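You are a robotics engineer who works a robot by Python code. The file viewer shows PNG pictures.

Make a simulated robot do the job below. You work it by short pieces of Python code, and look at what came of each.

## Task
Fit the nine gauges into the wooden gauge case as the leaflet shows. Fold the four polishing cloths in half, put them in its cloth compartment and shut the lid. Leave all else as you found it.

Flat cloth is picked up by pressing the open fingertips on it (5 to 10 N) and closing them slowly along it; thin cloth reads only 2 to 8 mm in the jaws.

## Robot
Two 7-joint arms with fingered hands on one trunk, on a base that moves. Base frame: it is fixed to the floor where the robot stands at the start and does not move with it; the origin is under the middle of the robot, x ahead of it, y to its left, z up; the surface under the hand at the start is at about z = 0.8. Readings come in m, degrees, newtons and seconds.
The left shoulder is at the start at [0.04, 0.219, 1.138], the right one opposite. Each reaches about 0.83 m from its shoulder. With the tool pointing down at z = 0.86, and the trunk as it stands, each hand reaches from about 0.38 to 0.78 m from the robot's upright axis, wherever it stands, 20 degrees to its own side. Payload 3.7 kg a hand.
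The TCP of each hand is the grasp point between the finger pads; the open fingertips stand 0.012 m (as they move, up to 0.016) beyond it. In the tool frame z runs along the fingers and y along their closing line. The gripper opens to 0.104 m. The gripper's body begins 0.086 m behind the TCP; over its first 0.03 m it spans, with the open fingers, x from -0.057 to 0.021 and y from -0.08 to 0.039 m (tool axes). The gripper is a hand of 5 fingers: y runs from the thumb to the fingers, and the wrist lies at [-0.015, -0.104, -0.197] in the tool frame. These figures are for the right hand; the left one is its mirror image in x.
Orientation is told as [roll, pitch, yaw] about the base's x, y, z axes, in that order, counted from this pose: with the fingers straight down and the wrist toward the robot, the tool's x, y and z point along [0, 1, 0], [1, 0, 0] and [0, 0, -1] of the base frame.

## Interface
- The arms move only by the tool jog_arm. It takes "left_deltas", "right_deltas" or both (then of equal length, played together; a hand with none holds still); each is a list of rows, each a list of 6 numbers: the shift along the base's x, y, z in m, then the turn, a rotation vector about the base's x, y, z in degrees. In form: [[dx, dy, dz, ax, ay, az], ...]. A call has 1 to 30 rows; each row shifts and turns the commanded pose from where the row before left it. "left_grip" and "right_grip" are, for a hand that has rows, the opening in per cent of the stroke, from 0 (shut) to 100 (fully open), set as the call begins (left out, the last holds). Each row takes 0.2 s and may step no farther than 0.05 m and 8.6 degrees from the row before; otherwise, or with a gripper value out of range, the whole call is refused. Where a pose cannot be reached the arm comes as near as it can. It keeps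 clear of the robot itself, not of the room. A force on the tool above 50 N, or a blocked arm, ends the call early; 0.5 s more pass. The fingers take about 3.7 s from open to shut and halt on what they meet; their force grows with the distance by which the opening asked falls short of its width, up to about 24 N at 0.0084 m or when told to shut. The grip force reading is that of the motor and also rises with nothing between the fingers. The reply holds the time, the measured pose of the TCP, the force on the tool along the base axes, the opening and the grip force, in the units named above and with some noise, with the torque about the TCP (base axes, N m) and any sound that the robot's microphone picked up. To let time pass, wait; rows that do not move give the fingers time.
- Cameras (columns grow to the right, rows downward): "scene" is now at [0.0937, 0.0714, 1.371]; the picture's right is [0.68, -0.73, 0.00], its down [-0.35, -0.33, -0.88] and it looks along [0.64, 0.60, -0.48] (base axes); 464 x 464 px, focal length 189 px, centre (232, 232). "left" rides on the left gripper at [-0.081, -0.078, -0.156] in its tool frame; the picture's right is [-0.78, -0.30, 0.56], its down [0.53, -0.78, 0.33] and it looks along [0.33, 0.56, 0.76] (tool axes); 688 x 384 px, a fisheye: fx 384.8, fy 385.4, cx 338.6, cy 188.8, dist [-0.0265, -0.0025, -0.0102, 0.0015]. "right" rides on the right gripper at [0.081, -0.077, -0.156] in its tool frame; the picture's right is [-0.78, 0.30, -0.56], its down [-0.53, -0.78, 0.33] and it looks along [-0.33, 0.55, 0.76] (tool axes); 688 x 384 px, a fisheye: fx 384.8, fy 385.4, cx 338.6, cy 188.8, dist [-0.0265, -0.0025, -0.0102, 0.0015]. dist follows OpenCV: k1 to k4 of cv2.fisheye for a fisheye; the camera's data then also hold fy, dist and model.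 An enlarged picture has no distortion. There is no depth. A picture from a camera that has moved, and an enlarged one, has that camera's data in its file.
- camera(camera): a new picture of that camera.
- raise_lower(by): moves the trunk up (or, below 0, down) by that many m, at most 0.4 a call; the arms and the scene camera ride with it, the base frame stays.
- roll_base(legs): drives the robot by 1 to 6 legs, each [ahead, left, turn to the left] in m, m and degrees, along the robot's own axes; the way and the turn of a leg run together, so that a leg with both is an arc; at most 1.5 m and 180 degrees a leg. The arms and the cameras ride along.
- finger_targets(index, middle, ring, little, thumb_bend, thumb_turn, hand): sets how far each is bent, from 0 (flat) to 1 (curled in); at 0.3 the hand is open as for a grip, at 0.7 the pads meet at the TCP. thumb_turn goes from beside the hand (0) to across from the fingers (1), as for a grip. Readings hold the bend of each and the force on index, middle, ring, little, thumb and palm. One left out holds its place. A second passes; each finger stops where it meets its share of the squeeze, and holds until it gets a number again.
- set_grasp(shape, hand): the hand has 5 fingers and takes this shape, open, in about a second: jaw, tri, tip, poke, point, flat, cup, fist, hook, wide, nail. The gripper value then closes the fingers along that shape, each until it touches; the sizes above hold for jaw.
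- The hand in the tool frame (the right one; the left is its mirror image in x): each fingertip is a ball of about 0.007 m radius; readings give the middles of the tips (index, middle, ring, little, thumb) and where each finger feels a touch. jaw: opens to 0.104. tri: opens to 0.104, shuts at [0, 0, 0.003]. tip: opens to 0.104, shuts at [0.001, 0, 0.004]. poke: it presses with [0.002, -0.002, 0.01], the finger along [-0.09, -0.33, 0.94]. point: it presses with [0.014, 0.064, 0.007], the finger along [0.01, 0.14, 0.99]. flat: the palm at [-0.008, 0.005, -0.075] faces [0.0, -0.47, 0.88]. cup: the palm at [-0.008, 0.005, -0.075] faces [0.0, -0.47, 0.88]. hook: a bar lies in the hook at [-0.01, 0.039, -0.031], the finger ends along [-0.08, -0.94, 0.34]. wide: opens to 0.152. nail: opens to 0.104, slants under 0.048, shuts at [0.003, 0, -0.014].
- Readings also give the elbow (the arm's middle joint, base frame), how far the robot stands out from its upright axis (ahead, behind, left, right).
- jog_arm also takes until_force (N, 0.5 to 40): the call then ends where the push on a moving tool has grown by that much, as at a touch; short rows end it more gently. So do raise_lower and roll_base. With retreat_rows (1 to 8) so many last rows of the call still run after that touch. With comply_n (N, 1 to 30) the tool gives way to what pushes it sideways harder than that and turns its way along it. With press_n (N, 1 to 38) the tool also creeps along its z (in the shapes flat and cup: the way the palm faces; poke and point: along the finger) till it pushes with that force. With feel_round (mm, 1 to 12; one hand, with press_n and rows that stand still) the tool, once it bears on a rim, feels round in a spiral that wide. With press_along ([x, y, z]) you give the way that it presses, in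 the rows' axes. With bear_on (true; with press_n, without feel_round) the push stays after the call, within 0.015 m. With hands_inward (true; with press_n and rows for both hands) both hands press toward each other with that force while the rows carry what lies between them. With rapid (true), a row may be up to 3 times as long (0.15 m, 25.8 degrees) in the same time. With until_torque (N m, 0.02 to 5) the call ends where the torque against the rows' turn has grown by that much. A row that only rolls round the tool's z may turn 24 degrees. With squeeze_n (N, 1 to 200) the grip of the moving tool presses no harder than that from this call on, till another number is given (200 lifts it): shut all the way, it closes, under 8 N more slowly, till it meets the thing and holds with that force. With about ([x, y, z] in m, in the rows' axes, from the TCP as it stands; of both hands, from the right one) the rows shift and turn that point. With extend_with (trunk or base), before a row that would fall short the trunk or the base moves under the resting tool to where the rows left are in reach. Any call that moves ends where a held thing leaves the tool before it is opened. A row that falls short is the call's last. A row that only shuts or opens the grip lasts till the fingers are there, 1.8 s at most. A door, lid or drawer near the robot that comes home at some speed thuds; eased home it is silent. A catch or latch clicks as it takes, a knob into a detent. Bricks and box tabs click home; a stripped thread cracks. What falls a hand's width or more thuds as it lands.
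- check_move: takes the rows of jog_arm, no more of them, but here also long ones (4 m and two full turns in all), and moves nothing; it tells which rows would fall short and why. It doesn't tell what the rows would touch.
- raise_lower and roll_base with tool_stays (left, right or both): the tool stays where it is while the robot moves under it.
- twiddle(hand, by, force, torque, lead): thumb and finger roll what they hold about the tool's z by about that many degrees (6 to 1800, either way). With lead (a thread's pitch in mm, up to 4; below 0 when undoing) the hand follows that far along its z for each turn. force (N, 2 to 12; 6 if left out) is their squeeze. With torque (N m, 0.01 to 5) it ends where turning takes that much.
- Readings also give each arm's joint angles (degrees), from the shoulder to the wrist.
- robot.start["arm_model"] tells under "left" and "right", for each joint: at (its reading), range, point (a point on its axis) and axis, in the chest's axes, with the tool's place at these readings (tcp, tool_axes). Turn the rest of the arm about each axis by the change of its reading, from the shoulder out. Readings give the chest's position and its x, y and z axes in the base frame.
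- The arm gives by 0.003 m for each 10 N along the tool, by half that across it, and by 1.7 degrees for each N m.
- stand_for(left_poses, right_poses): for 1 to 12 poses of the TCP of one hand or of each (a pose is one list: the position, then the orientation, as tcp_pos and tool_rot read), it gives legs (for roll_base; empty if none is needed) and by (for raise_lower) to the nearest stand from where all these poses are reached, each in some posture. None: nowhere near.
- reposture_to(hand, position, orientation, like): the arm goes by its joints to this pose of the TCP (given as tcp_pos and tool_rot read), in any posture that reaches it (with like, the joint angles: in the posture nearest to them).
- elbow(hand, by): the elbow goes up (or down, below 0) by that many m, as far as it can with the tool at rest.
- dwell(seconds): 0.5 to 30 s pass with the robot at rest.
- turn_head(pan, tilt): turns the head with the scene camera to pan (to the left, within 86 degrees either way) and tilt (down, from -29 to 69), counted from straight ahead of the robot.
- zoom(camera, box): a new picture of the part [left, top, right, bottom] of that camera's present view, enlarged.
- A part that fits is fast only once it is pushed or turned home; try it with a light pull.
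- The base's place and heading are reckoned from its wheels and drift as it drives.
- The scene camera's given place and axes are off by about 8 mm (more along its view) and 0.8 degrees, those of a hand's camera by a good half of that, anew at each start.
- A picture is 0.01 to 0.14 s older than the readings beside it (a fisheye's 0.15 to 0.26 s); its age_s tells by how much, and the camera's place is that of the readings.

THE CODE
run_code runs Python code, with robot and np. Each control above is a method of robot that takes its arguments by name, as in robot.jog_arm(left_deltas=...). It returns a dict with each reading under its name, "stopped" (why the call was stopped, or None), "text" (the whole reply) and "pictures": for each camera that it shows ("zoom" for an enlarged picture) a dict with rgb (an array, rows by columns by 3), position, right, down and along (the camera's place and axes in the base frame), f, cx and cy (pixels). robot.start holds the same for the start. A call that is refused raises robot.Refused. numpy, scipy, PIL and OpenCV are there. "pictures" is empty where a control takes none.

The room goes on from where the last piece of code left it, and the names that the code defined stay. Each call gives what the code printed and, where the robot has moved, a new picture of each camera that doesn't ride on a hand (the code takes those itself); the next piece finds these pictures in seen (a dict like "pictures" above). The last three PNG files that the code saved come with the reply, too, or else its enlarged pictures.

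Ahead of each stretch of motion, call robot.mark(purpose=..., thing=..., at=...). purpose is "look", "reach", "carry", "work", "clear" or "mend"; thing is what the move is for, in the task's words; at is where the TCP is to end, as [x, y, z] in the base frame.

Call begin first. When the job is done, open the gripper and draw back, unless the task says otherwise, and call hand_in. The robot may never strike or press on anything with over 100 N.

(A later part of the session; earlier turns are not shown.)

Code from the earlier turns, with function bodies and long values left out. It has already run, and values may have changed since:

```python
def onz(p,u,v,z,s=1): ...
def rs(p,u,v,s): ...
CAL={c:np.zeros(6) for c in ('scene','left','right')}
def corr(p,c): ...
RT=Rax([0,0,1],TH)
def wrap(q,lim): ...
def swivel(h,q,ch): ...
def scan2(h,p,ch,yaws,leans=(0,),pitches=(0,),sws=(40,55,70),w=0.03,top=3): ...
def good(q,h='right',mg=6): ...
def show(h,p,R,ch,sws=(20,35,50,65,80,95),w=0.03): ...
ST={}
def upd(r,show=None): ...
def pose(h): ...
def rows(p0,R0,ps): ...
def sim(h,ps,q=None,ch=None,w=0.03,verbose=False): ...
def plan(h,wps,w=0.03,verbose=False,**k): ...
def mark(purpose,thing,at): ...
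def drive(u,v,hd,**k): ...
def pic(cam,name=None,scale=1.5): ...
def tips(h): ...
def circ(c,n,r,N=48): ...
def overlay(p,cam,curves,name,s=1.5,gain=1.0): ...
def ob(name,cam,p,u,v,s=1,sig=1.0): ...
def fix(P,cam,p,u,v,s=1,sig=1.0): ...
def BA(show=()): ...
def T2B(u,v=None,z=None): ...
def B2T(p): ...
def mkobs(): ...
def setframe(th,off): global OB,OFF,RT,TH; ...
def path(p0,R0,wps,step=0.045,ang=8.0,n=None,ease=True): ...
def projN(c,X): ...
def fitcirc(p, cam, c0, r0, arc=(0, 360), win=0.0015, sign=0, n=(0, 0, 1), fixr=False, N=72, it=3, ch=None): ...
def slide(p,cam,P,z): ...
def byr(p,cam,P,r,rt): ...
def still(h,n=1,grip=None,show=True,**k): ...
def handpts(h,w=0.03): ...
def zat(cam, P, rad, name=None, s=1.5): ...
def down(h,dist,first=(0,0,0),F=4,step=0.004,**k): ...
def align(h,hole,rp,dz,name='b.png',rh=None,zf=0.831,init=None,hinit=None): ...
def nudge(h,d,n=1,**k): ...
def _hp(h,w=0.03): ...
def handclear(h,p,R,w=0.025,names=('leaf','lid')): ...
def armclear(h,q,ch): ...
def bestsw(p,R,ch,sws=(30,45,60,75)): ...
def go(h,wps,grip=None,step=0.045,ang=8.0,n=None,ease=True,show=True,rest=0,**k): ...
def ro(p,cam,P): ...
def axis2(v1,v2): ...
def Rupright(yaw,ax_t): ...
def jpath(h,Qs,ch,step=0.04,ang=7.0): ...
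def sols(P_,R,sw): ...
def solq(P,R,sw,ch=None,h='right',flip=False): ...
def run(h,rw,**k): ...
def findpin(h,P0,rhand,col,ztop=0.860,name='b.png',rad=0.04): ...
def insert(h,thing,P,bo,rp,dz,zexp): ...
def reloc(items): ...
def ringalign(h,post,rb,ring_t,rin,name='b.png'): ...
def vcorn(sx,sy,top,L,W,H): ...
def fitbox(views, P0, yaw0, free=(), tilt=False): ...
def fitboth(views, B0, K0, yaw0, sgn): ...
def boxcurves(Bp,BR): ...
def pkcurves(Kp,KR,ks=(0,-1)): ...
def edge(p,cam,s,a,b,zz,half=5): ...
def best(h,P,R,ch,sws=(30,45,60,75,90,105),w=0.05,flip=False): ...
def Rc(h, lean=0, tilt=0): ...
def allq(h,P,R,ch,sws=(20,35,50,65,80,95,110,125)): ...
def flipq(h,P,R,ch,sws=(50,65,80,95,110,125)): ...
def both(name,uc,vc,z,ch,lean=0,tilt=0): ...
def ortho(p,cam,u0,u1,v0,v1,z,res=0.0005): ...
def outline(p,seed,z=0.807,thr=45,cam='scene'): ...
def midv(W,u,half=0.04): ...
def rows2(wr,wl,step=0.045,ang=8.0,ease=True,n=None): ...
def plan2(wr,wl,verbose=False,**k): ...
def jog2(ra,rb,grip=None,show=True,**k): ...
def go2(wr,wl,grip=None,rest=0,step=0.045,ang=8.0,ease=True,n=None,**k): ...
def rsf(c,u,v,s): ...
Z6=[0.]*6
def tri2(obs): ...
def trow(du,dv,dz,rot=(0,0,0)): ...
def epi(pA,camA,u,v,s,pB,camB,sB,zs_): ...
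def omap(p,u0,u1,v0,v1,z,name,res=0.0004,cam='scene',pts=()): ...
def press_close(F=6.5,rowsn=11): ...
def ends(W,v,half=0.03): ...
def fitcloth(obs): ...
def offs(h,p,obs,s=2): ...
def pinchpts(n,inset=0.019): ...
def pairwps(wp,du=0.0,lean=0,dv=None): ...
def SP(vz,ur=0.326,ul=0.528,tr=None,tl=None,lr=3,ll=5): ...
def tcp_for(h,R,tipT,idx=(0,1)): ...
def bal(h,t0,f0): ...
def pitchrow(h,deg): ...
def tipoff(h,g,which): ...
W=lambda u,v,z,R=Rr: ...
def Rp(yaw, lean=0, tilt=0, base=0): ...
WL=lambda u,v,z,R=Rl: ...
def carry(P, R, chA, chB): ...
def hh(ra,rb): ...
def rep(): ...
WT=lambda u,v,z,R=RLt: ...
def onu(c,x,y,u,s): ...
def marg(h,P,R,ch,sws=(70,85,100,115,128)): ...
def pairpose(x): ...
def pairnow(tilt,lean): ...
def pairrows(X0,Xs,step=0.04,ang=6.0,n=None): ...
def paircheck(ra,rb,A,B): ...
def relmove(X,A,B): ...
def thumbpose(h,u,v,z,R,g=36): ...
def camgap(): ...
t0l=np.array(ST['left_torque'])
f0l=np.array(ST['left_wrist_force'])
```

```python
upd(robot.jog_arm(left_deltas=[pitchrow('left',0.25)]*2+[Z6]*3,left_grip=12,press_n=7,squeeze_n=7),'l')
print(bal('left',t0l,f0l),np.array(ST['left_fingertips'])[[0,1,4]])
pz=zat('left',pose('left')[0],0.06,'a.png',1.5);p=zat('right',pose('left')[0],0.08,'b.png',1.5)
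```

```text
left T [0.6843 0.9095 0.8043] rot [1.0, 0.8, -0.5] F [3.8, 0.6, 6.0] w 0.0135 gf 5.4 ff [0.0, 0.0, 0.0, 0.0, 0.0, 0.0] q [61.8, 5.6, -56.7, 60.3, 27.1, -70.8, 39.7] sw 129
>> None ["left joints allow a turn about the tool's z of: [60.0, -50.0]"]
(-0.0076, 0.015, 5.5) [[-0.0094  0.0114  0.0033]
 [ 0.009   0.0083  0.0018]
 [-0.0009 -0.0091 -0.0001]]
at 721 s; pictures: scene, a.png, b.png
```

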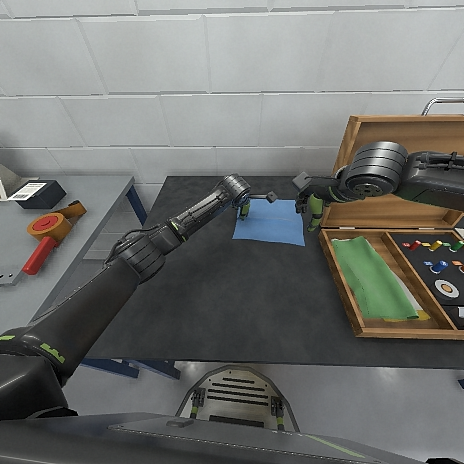

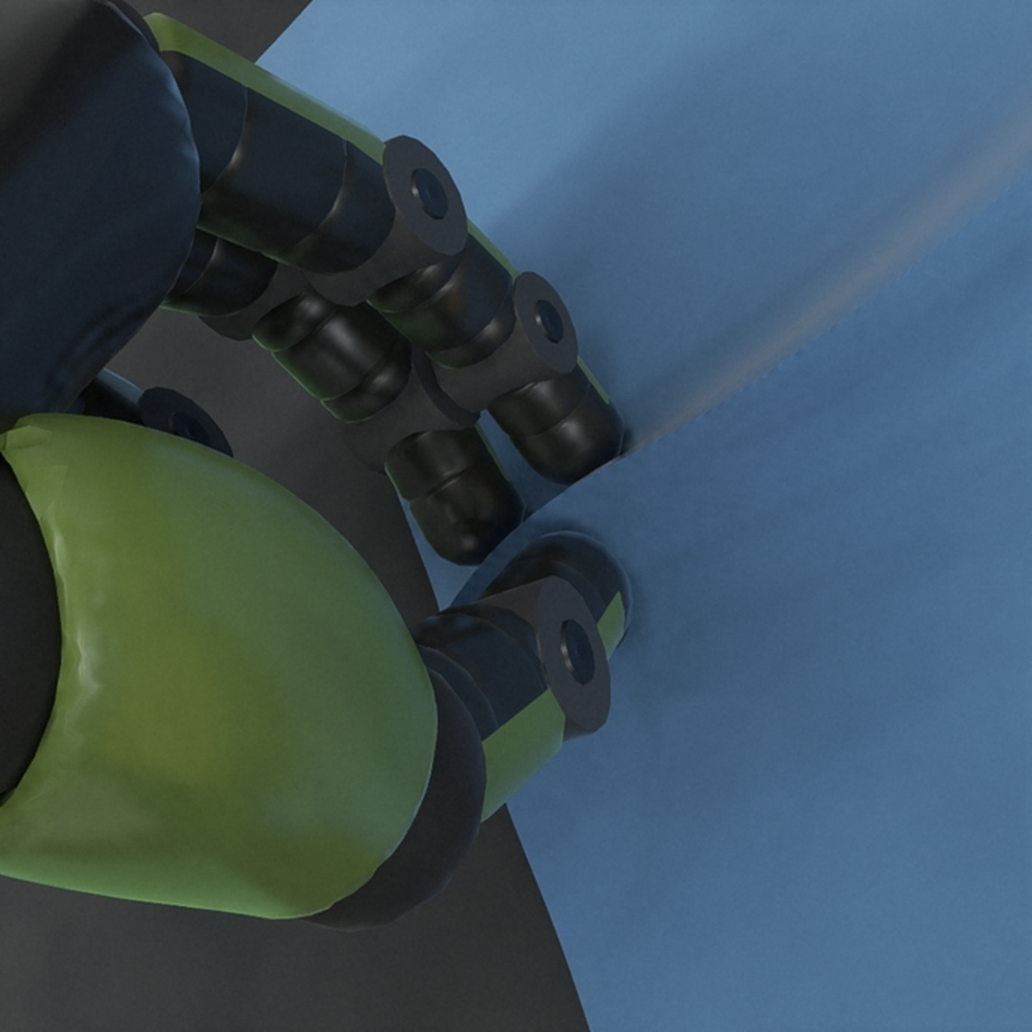

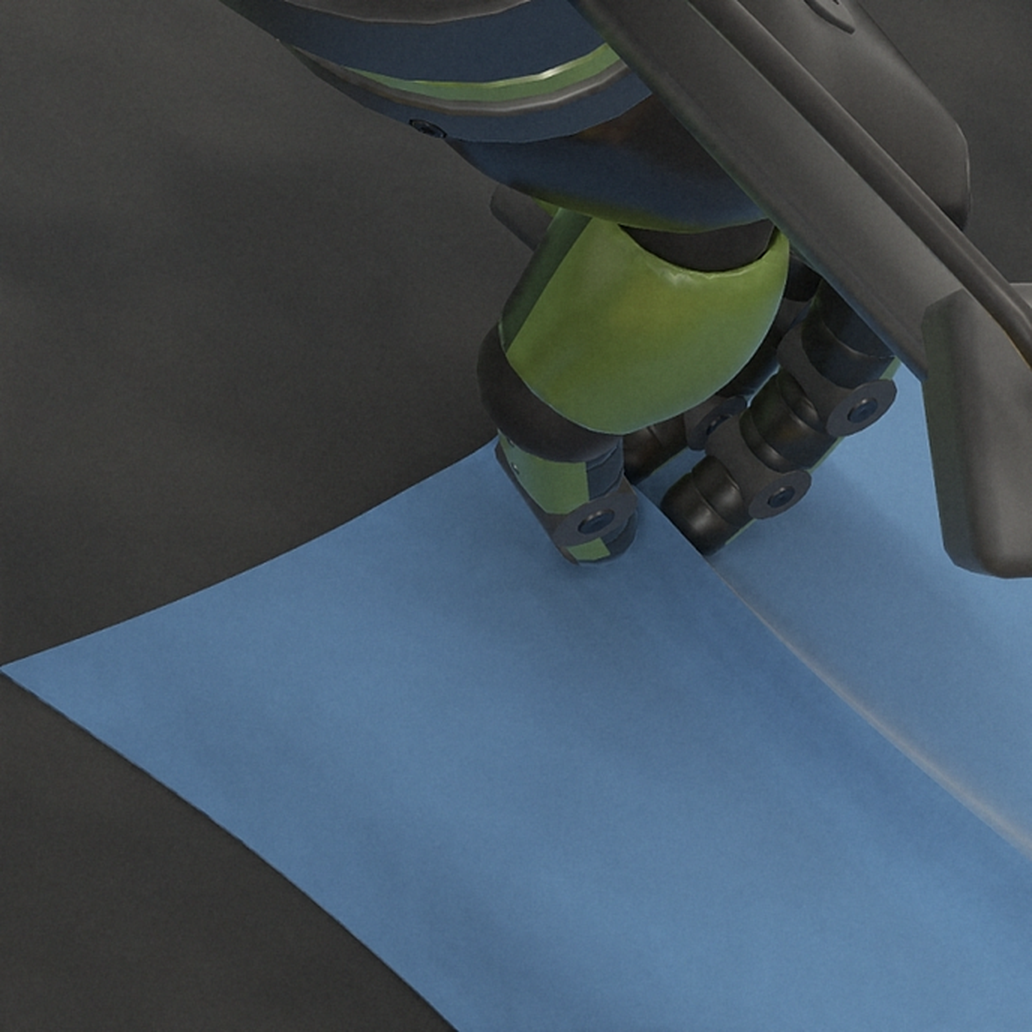

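```python
upd(robot.jog_arm(left_deltas=[pitchrow('left',-0.4)]+[Z6]*4,left_grip=0,press_n=6,squeeze_n=22),'l')
print(bal('left',t0l,f0l),np.array(ST['left_fingertips'])[[0,1,4]],ST.get('left_touch'))
pz=zat('left',pose('left')[0],0.05,'a.png',1.5);p=zat('right',pose('left')[0],0.08,'b.png',1.5);p=zat('scene',T2B(0.68,0.81,0.81),0.2,'c.png',2)
```

```text
left T [0.6843 0.9115 0.805 ] rot [1.0, 0.4, -0.5] F [1.8, 3.4, 8.1] w 0.002 gf 22.3 ff [0.2, 0.0, 0.0, 0.0, 0.0, 0.0] q [61.6, 5.9, -56.6, 60.9, 26.8, -70.7, 39.9] sw 129
>> None ["left joints allow a turn about the tool's z of: [60.0, -50.0]"]
(-0.0066, 0.0084, 7.6) [[-0.0098  0.0067  0.0044]
 [ 0.0067  0.0014  0.0017]
 [-0.004  -0.005   0.001 ]] [None, None, None, None, [-0.0033, -0.0273, 0.0119]]
at 723 s; pictures: scene, a.png, b.png, c.png
```

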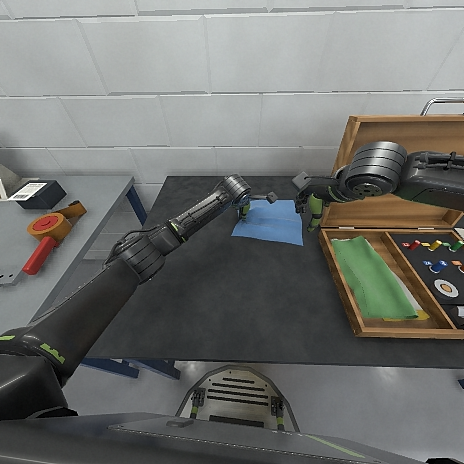

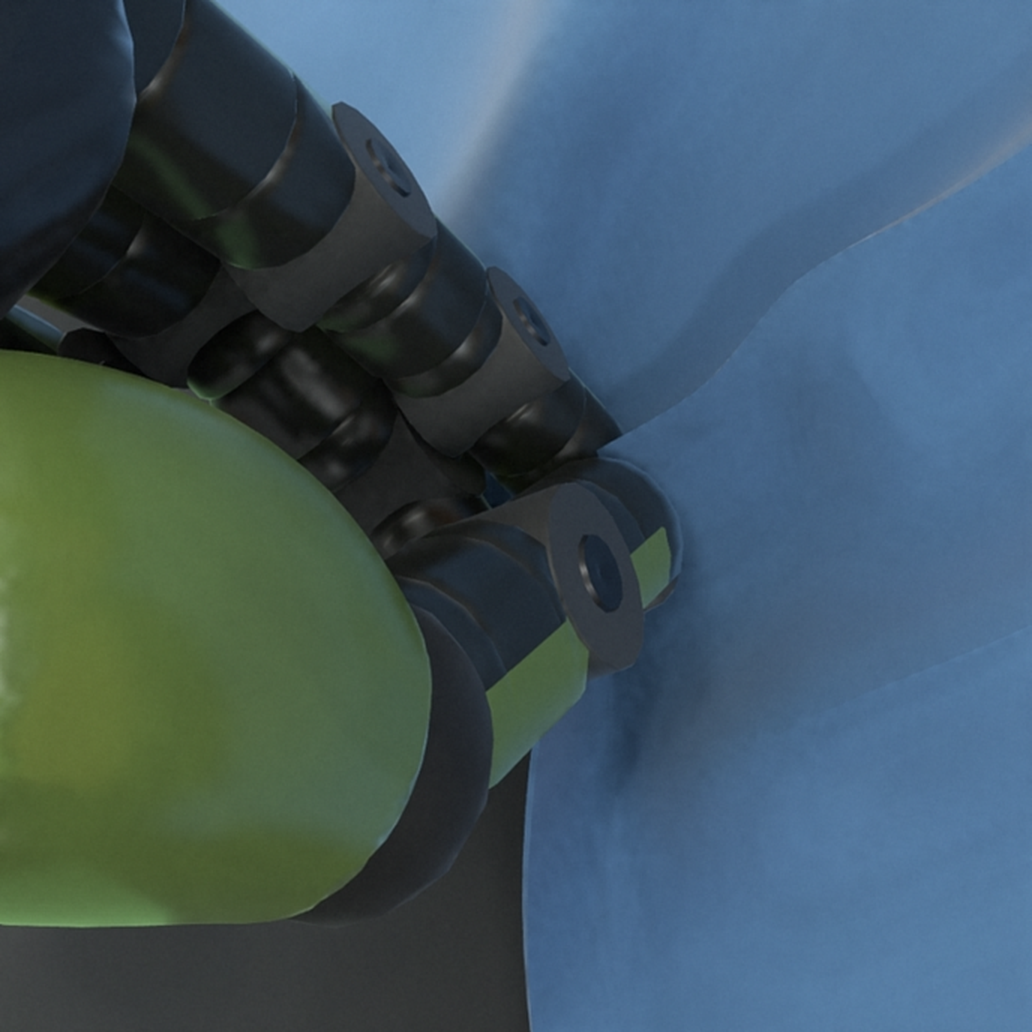

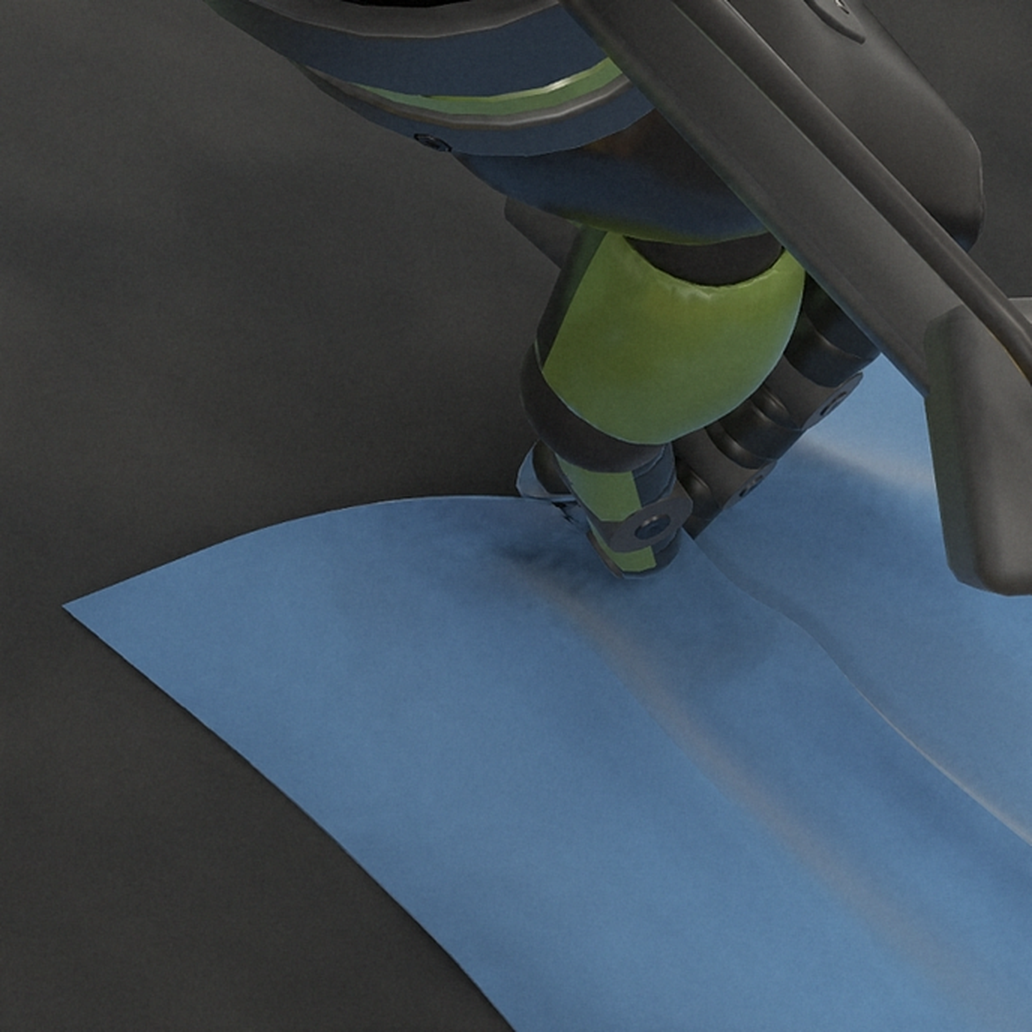

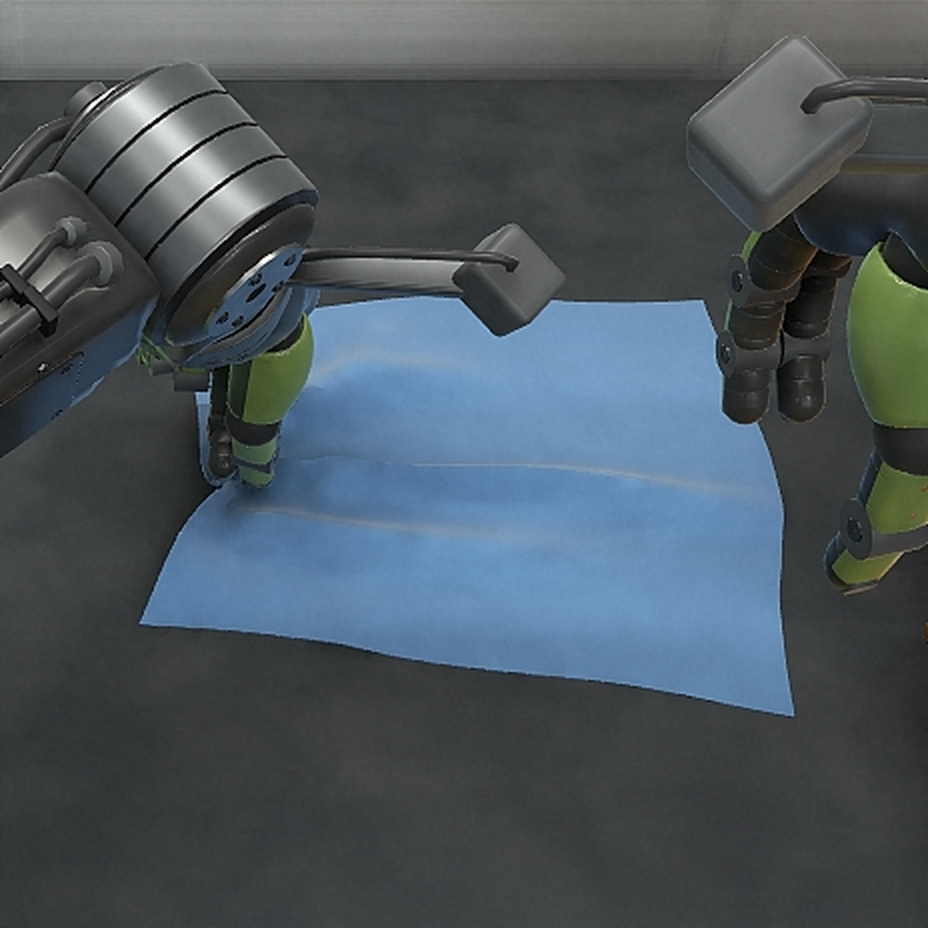

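```python
R=pose('left')[1]
mark('work','blue polishing cloth',T2B(0.683,0.957,0.824))
go('left',[(T2B(0.684,0.914,0.817),R),(T2B(0.684,0.928,0.823),R),(T2B(0.683,0.957,0.824),R)],step=0.012)
print(np.array(ST['left_fingertips'])[[0,1,4]])
pz=zat('left',pose('left')[0],0.06,'a.png',1.5);p=zat('right',pose('left')[0],0.1,'b.png',1.5);pc=zat('scene',T2B(0.68,0.85,0.81),0.2,'c.png',2)
```

```text
left T [0.6809 0.9564 0.8191] rot [1.1, 0.7, -0.5] F [-0.1, -0.2, 0.5] w 0.0 gf 22.2 ff [0.0, 0.0, 0.0, 0.0, 0.0, 0.0] q [60.3, 13.0, -54.2, 69.2, 29.4, -74.0, 37.6] sw 128
>> None ["left joints allow a turn about the tool's z of: [70.0, -70.0]"]
[[-0.0008  0.0086  0.0043]
 [ 0.01   -0.007  -0.0024]
 [-0.0042 -0.0036  0.0013]]
at 725 s; pictures: scene, a.png, b.png, c.png
```

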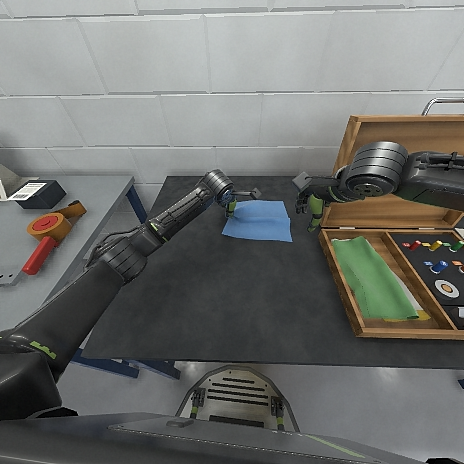

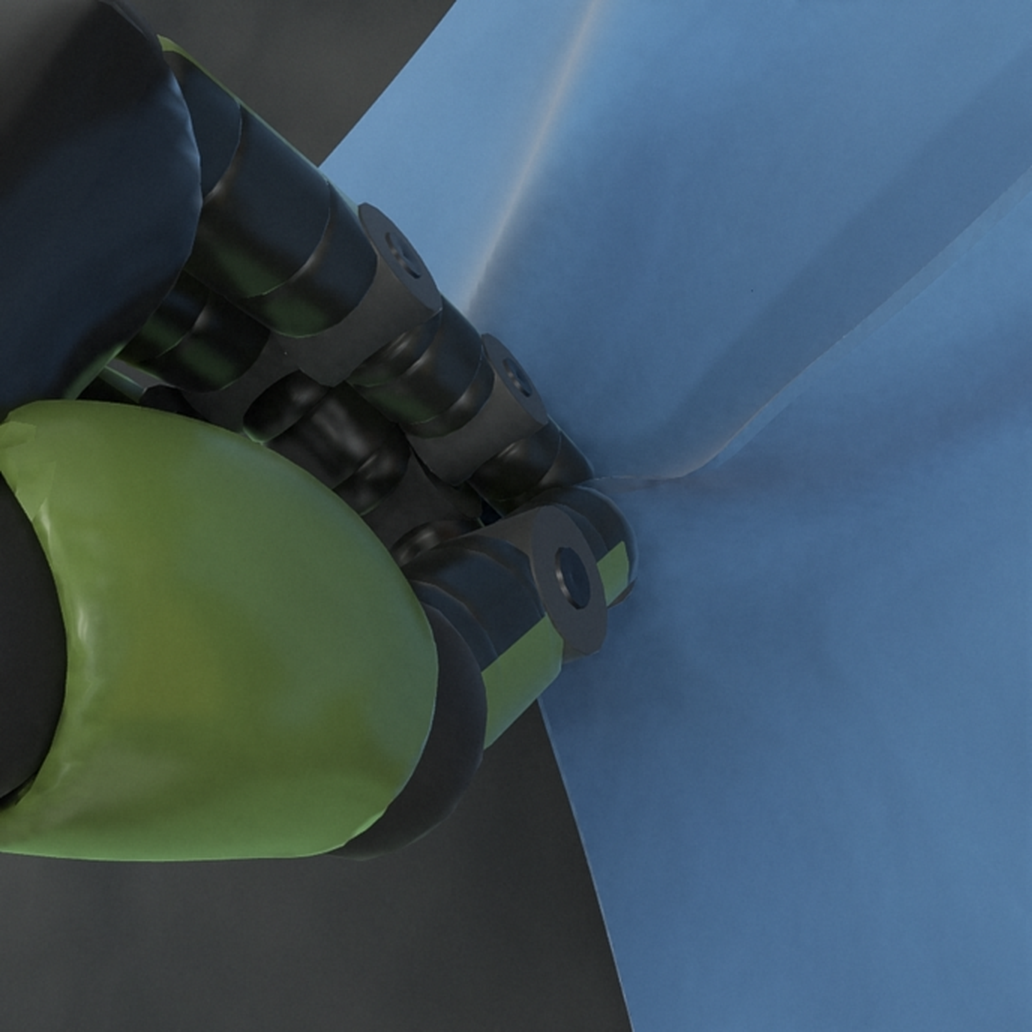

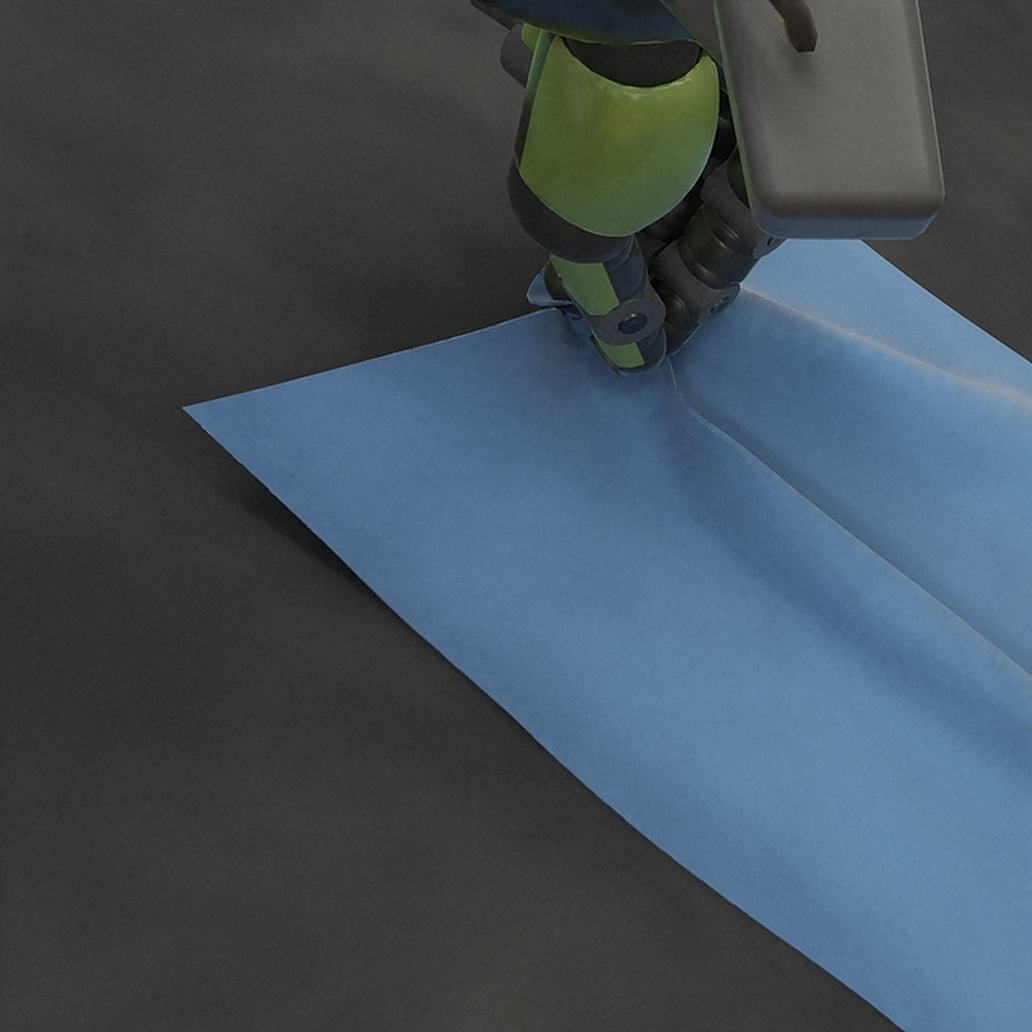

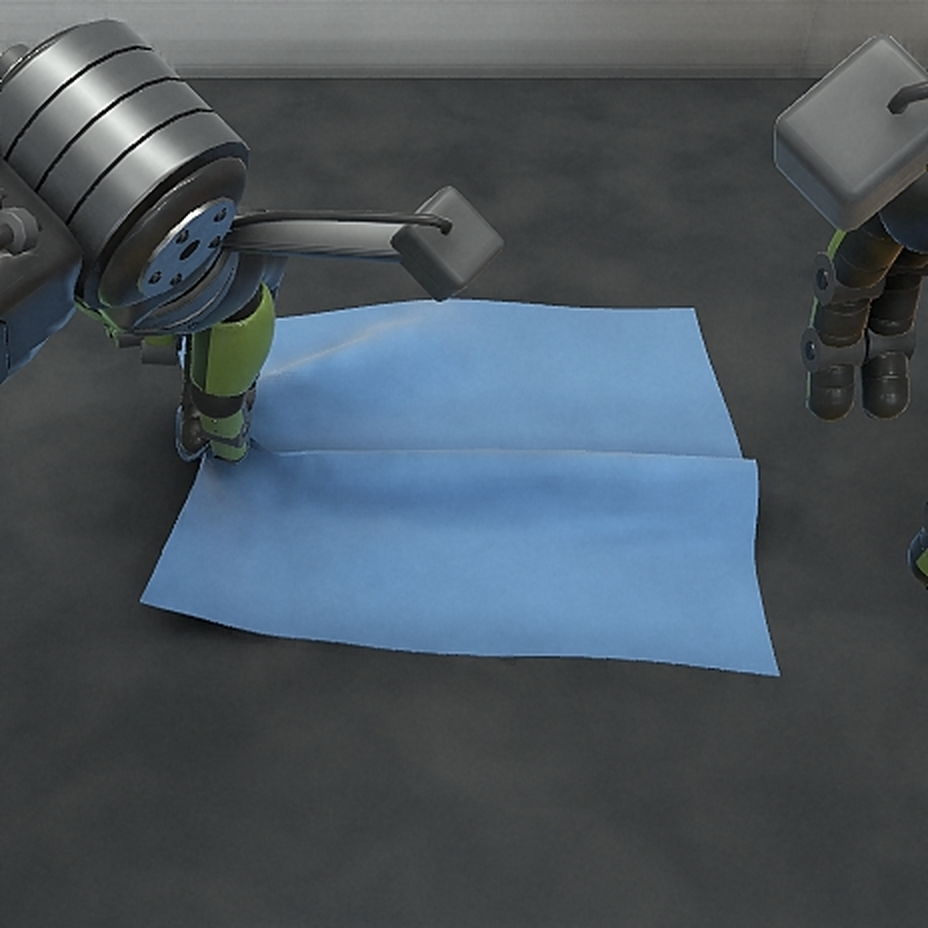

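```python
pr_=zat('right',T2B(0.68,0.76,0.81),0.16,'a.png',1.5)
pl_=zat('left',T2B(0.68,0.76,0.81),0.16,'b.png',1.5)
c=corr(pc,CAL['scene'])
for n,(x,y,z) in dict(NR=(780,676,.806),FR=(695,308,.806),NL=(140,601,0.812),ridge=(757,461,0.82),ridge2=(757,461,0.826),nb=(754,560,0.806),mid=(480,449,0.823)).items(): print(n,B2T(onz(c,x,y,z,2)))
```

```text
NR [0.5691 0.7376 0.806 ]
FR [0.793 0.734 0.806]
NL [0.5997 0.9843 0.812 ]
ridge [0.6737 0.73   0.82  ]
ridge2 [0.6673 0.7325 0.826 ]
nb [0.63   0.7363 0.806 ]
mid [0.6769 0.8454 0.823 ]
at 725 s; pictures: a.png, b.png
```

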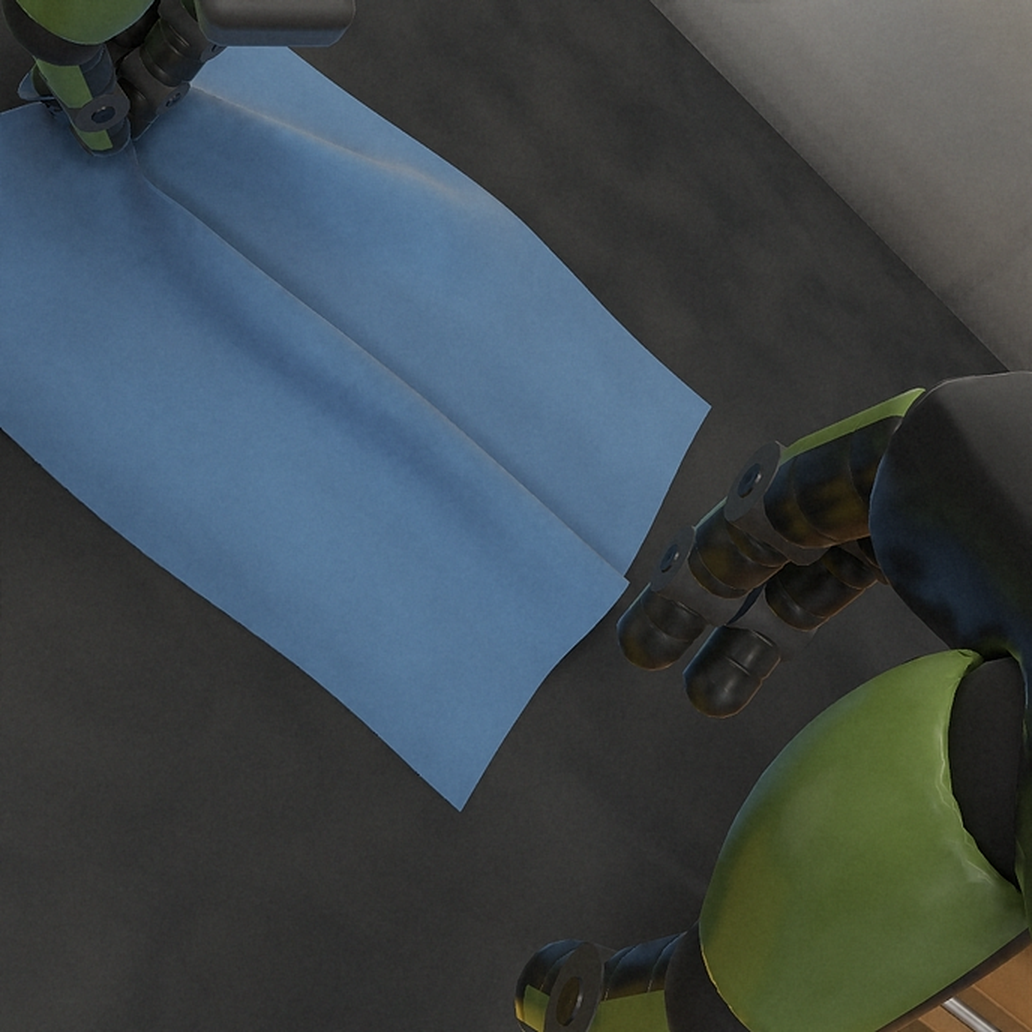

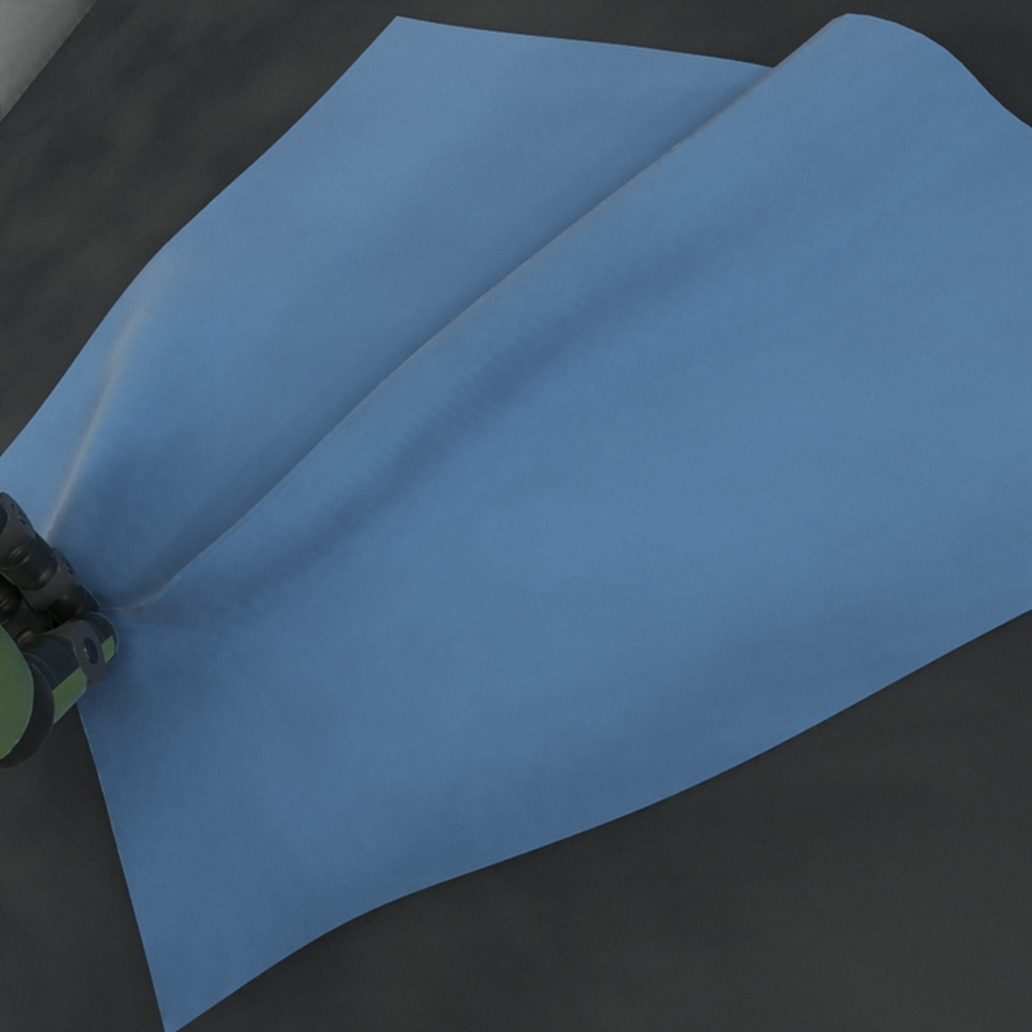

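```python
print('FR',tri2([(pc,'scene',695,308,2),(pr_,'right',711,406,1.5),(pl_,'left',397,16,1.5)]))
print('NR',tri2([(pc,'scene',780,676,2),(pr_,'right',461,811,1.5)]))
print('ridge',tri2([(pc,'scene',757,461,2),(pr_,'right',629,581,1.5),(pl_,'left',850,14,1.5)]))
print('ridge rl',tri2([(pr_,'right',629,581,1.5),(pl_,'left',850,14,1.5)]))
print('NL',tri2([(pc,'scene',140,601,2),(pl_,'left',167,1036,1.5)]))
cr=corr(pr_,CAL['right']);cl=corr(pl_,CAL['left'])
for z in (0.80,0.806):
  print(z,[B2T(onz(cr,x,y,z,1.5)).round(4) for x,y in ((711,406),(461,811),(545,680))],B2T(onz(cl,397,16,z,1.5)),B2T(onz(cl,775,68,z,1.5)),B2T(onz(cl,1030,125,z,1.5)))
# edge profile: intersect left-camera rays with plane v=0.733
for x,y in ((397,16),(600,45),(775,68),(850,14),(890,22),(950,55),(1000,100),(1030,125)):
    o,d=rs(cl,x,y,1.5);o=B2T(o);d=RT.T@d;t=(0.732-o[1])/d[1];print((x,y),(o+t*d).round(4))
```

```text
FR (array([0.8079, 0.7295, 0.7884]), np.float64(9.5))
NR (array([0.5698, 0.7366, 0.8049]), np.float64(1.5))
ridge (array([0.6749, 0.7303, 0.8119]), np.float64(12.3))
ridge rl (array([0.6743, 0.7303, 0.811 ]), np.float64(12.5))
NL (array([0.5856, 0.9804, 0.825 ]), np.float64(6.0))
0.8 [array([0.7985, 0.7324, 0.8   ]), array([0.5718, 0.7351, 0.8   ]), array([0.6306, 0.7334, 0.8   ])] [0.7877 0.7424 0.8   ] [0.6791 0.7355 0.8   ] [0.6357 0.737  0.8   ]
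0.806 [array([0.7915, 0.7339, 0.806 ]), array([0.5691, 0.7365, 0.806 ]), array([0.6268, 0.7348, 0.806 ])] [0.7809 0.7478 0.806 ] [0.6763 0.7411 0.806 ] [0.6345 0.7425 0.806 ]
(397, 16) [0.8009 0.732  0.7884]
(600, 45) [0.7236 0.732  0.7932]
(775, 68) [0.6809 0.732  0.7963]
(850, 14) [0.6722 0.732  0.8111]
(890, 22) [0.6654 0.732  0.8106]
(950, 55) [0.6539 0.732  0.8058]
(1000, 100) [0.6431 0.732  0.7986]
(1030, 125) [0.6369 0.732  0.7947]
at 725 s; pictures: none, as the robot has not moved
```

```python
pf=pic('left','a.png',2);pg=pic('right','b.png',2);ph=zat('scene',T2B(0.70,0.97,0.82),0.12,'c.png',2)
```

```text
at 725 s; pictures: a.png, b.png, c.png
```

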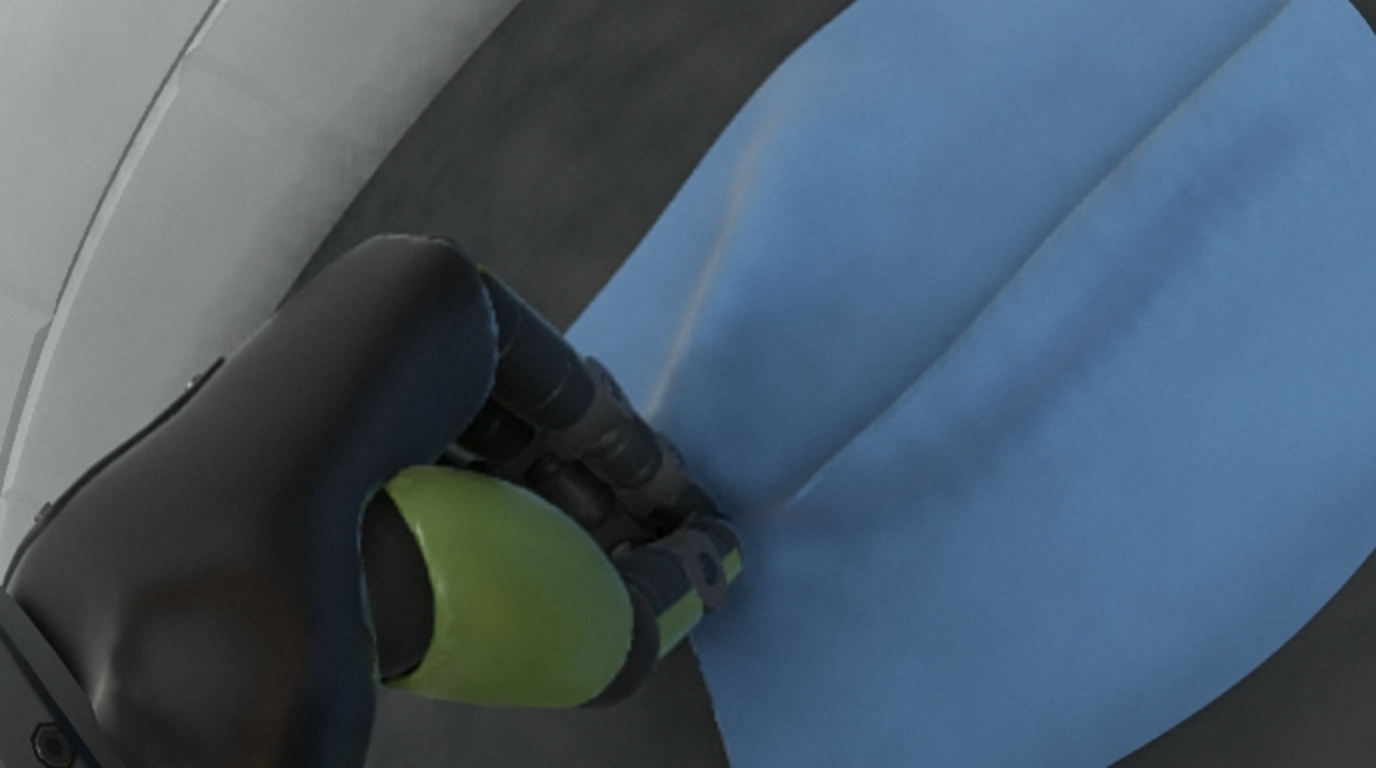

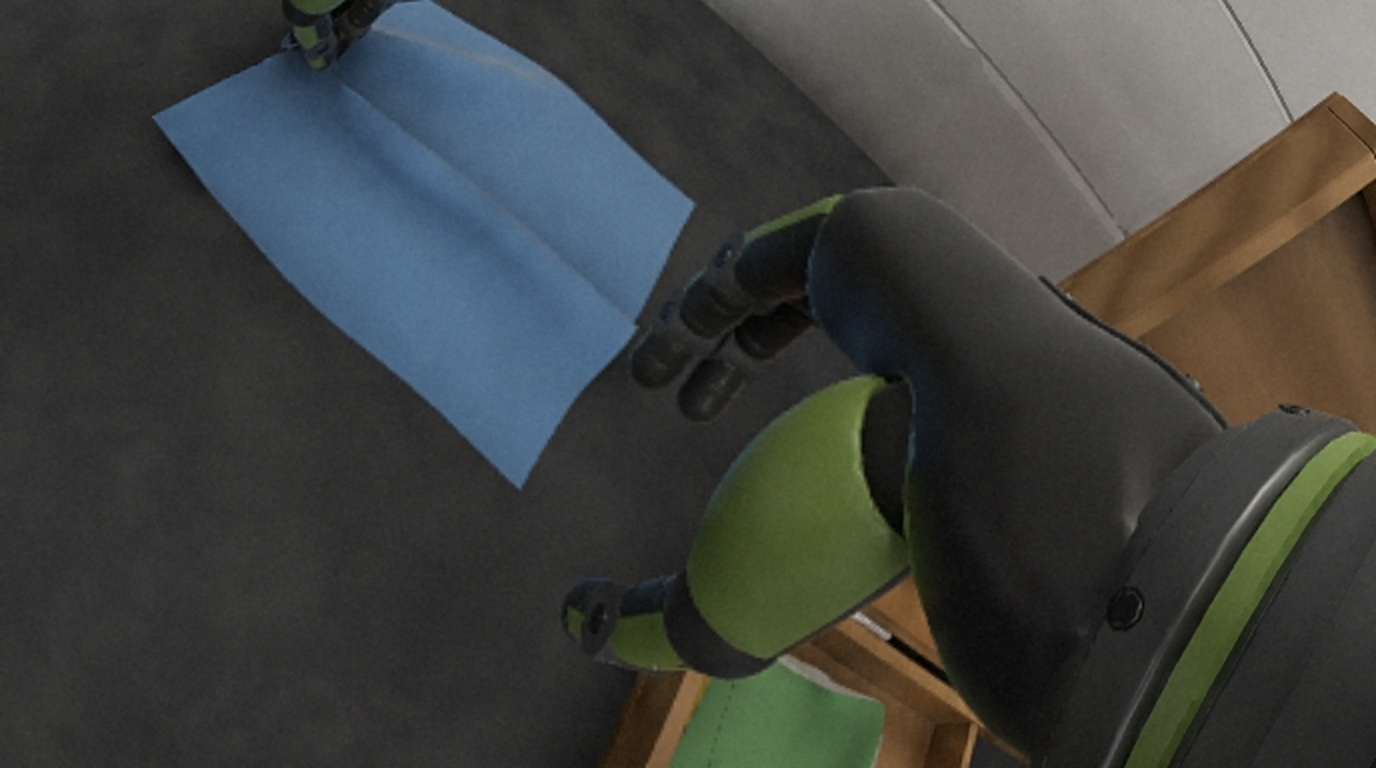

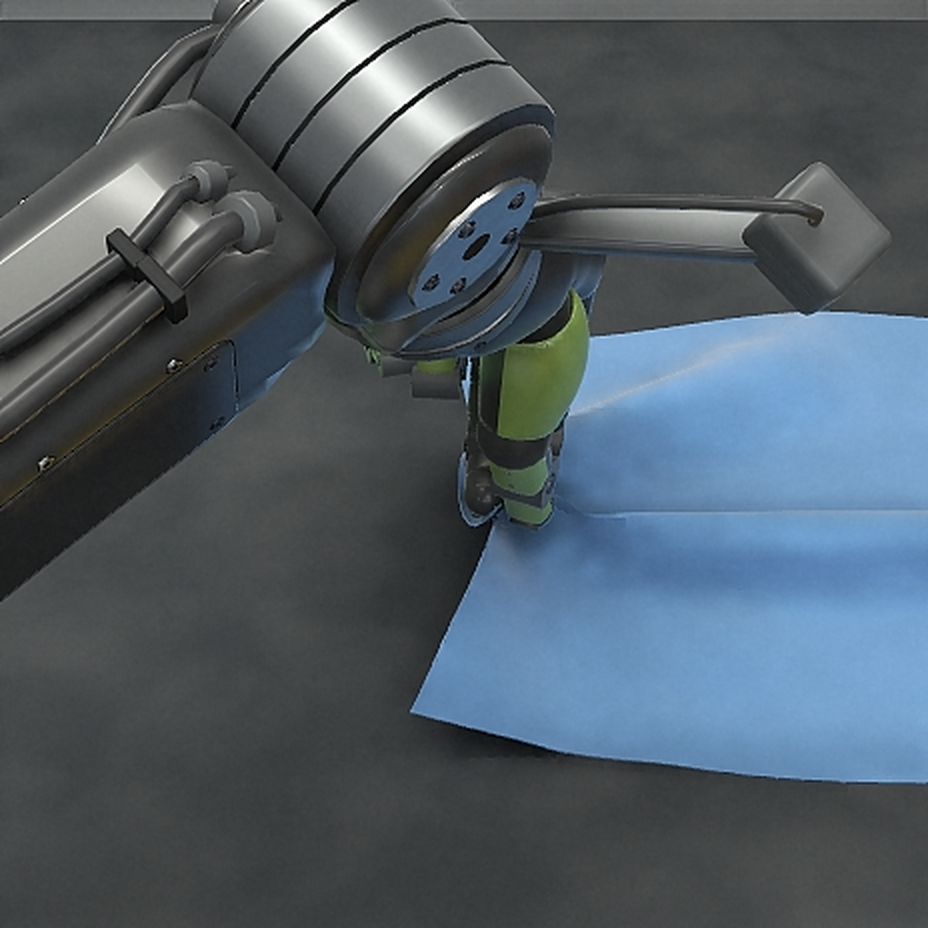

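```python
c=corr(ph,CAL['scene'])
for n,(x,y,z) in dict(far1=(592,337,.808),far2=(800,311,.812),near1=(560,752,.808),near2=(900,782,.807),ridge=(640,512,0.828),ridge2=(900,510,0.826),NL=(411,712,.82),th=(528,526,0.816)).items(): print(n,B2T(onz(c,x,y,z,2)))
print(B2T(tips('left')) if False else tips('left'))
PR=T2B(0.684,0.7525,0.818);RR=Rp(11,-2,0,-1.0)
wr=[(T2B(0.655,0.748,0.885),RR),(T2B(0.684,0.7525,0.84),RR),(PR,RR)]
ps=path(*pose('right'),wr);print(hh(ps,[pose('left')]*len(ps)));plan('right',wr,w=0.05);
```

```text
far1 [0.7817 0.9308 0.808 ]
far2 [0.7917 0.8569 0.812 ]
near1 [0.5871 0.9394 0.808 ]
near2 [0.5774 0.8397 0.807 ]
ridge [0.6698 0.9153 0.828 ]
ridge2 [0.6735 0.8333 0.826 ]
NL [0.5919 0.9833 0.82  ]
th [0.6758 0.9509 0.816 ]
[[0.543  1.0669 0.8147]
 [0.5276 1.0777 0.8218]
 [0.5317 1.0913 0.8845]
 [0.5293 1.1033 0.8893]
 [0.5308 1.0636 0.8178]]
[np.float64(0.086), np.float64(0.087), np.float64(0.082), np.float64(0.05), np.float64(0.022), np.float64(0.001), np.float64(-0.001)]
sim worst (np.float64(0.041), 'lid/hand', 4) err 0.0 end q [  87.   25. -103.   66.   68.  -45.   39.] sw 79 rows 7
every row is in reach
at 725 s; pictures: scene
```

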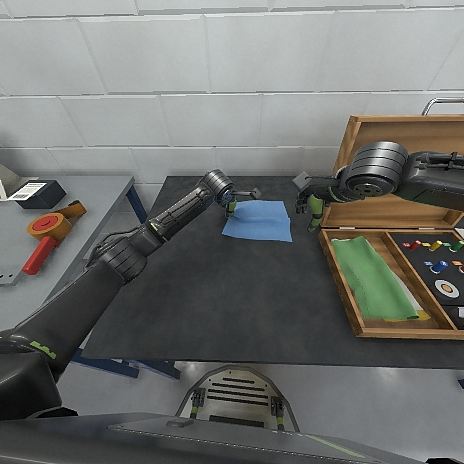

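```python
PR=T2B(0.684,0.7515,0.819);RR=Rp(12,-2,0,-1.0)
wr=[(T2B(0.655,0.746,0.885),RR),(T2B(0.684,0.7515,0.84),RR),(PR,RR)]
ps=path(*pose('right'),wr);print(hh(ps,[pose('left')]*len(ps)))
mark('reach','blue polishing cloth',PR)
go('right',wr,grip=40,rest=2,squeeze_n=7)
t0r=np.array(ST['right_torque']);f0r=np.array(ST['right_wrist_force']);print(t0r,f0r,camgap())
zat('right',PR,0.07,'a.png',1.5);zat('left',PR,0.09,'b.png',1.5);p=zat('scene',T2B(0.68,0.85,0.83),0.2,'c.png',2)
```

```text
[np.float64(0.086), np.float64(0.087), np.float64(0.084), np.float64(0.053), np.float64(0.025), np.float64(0.004), np.float64(0.002)]
right T [0.6845 0.7522 0.8183] rot [-2.0, 0.4, 19.9] F [-0.6, -0.6, 0.2] w 0.0413 gf 0.1 ff [0.0, 0.0, 0.0, 0.0, 0.0, 0.1] q [86.3, 25.5, -102.4, 66.3, 68.9, -45.0, 37.2] sw 80
>> None ["right joints allow a turn about the tool's z of: [80.0, -50.0]"]
[ 0.1  -0.08  0.01] [-0.6 -0.6  0.2] (array([0.585, 0.826, 0.982]), array([0.586, 0.882, 0.985]), np.float64(0.056))
at 727 s; pictures: scene, a.png, b.png, c.png
```

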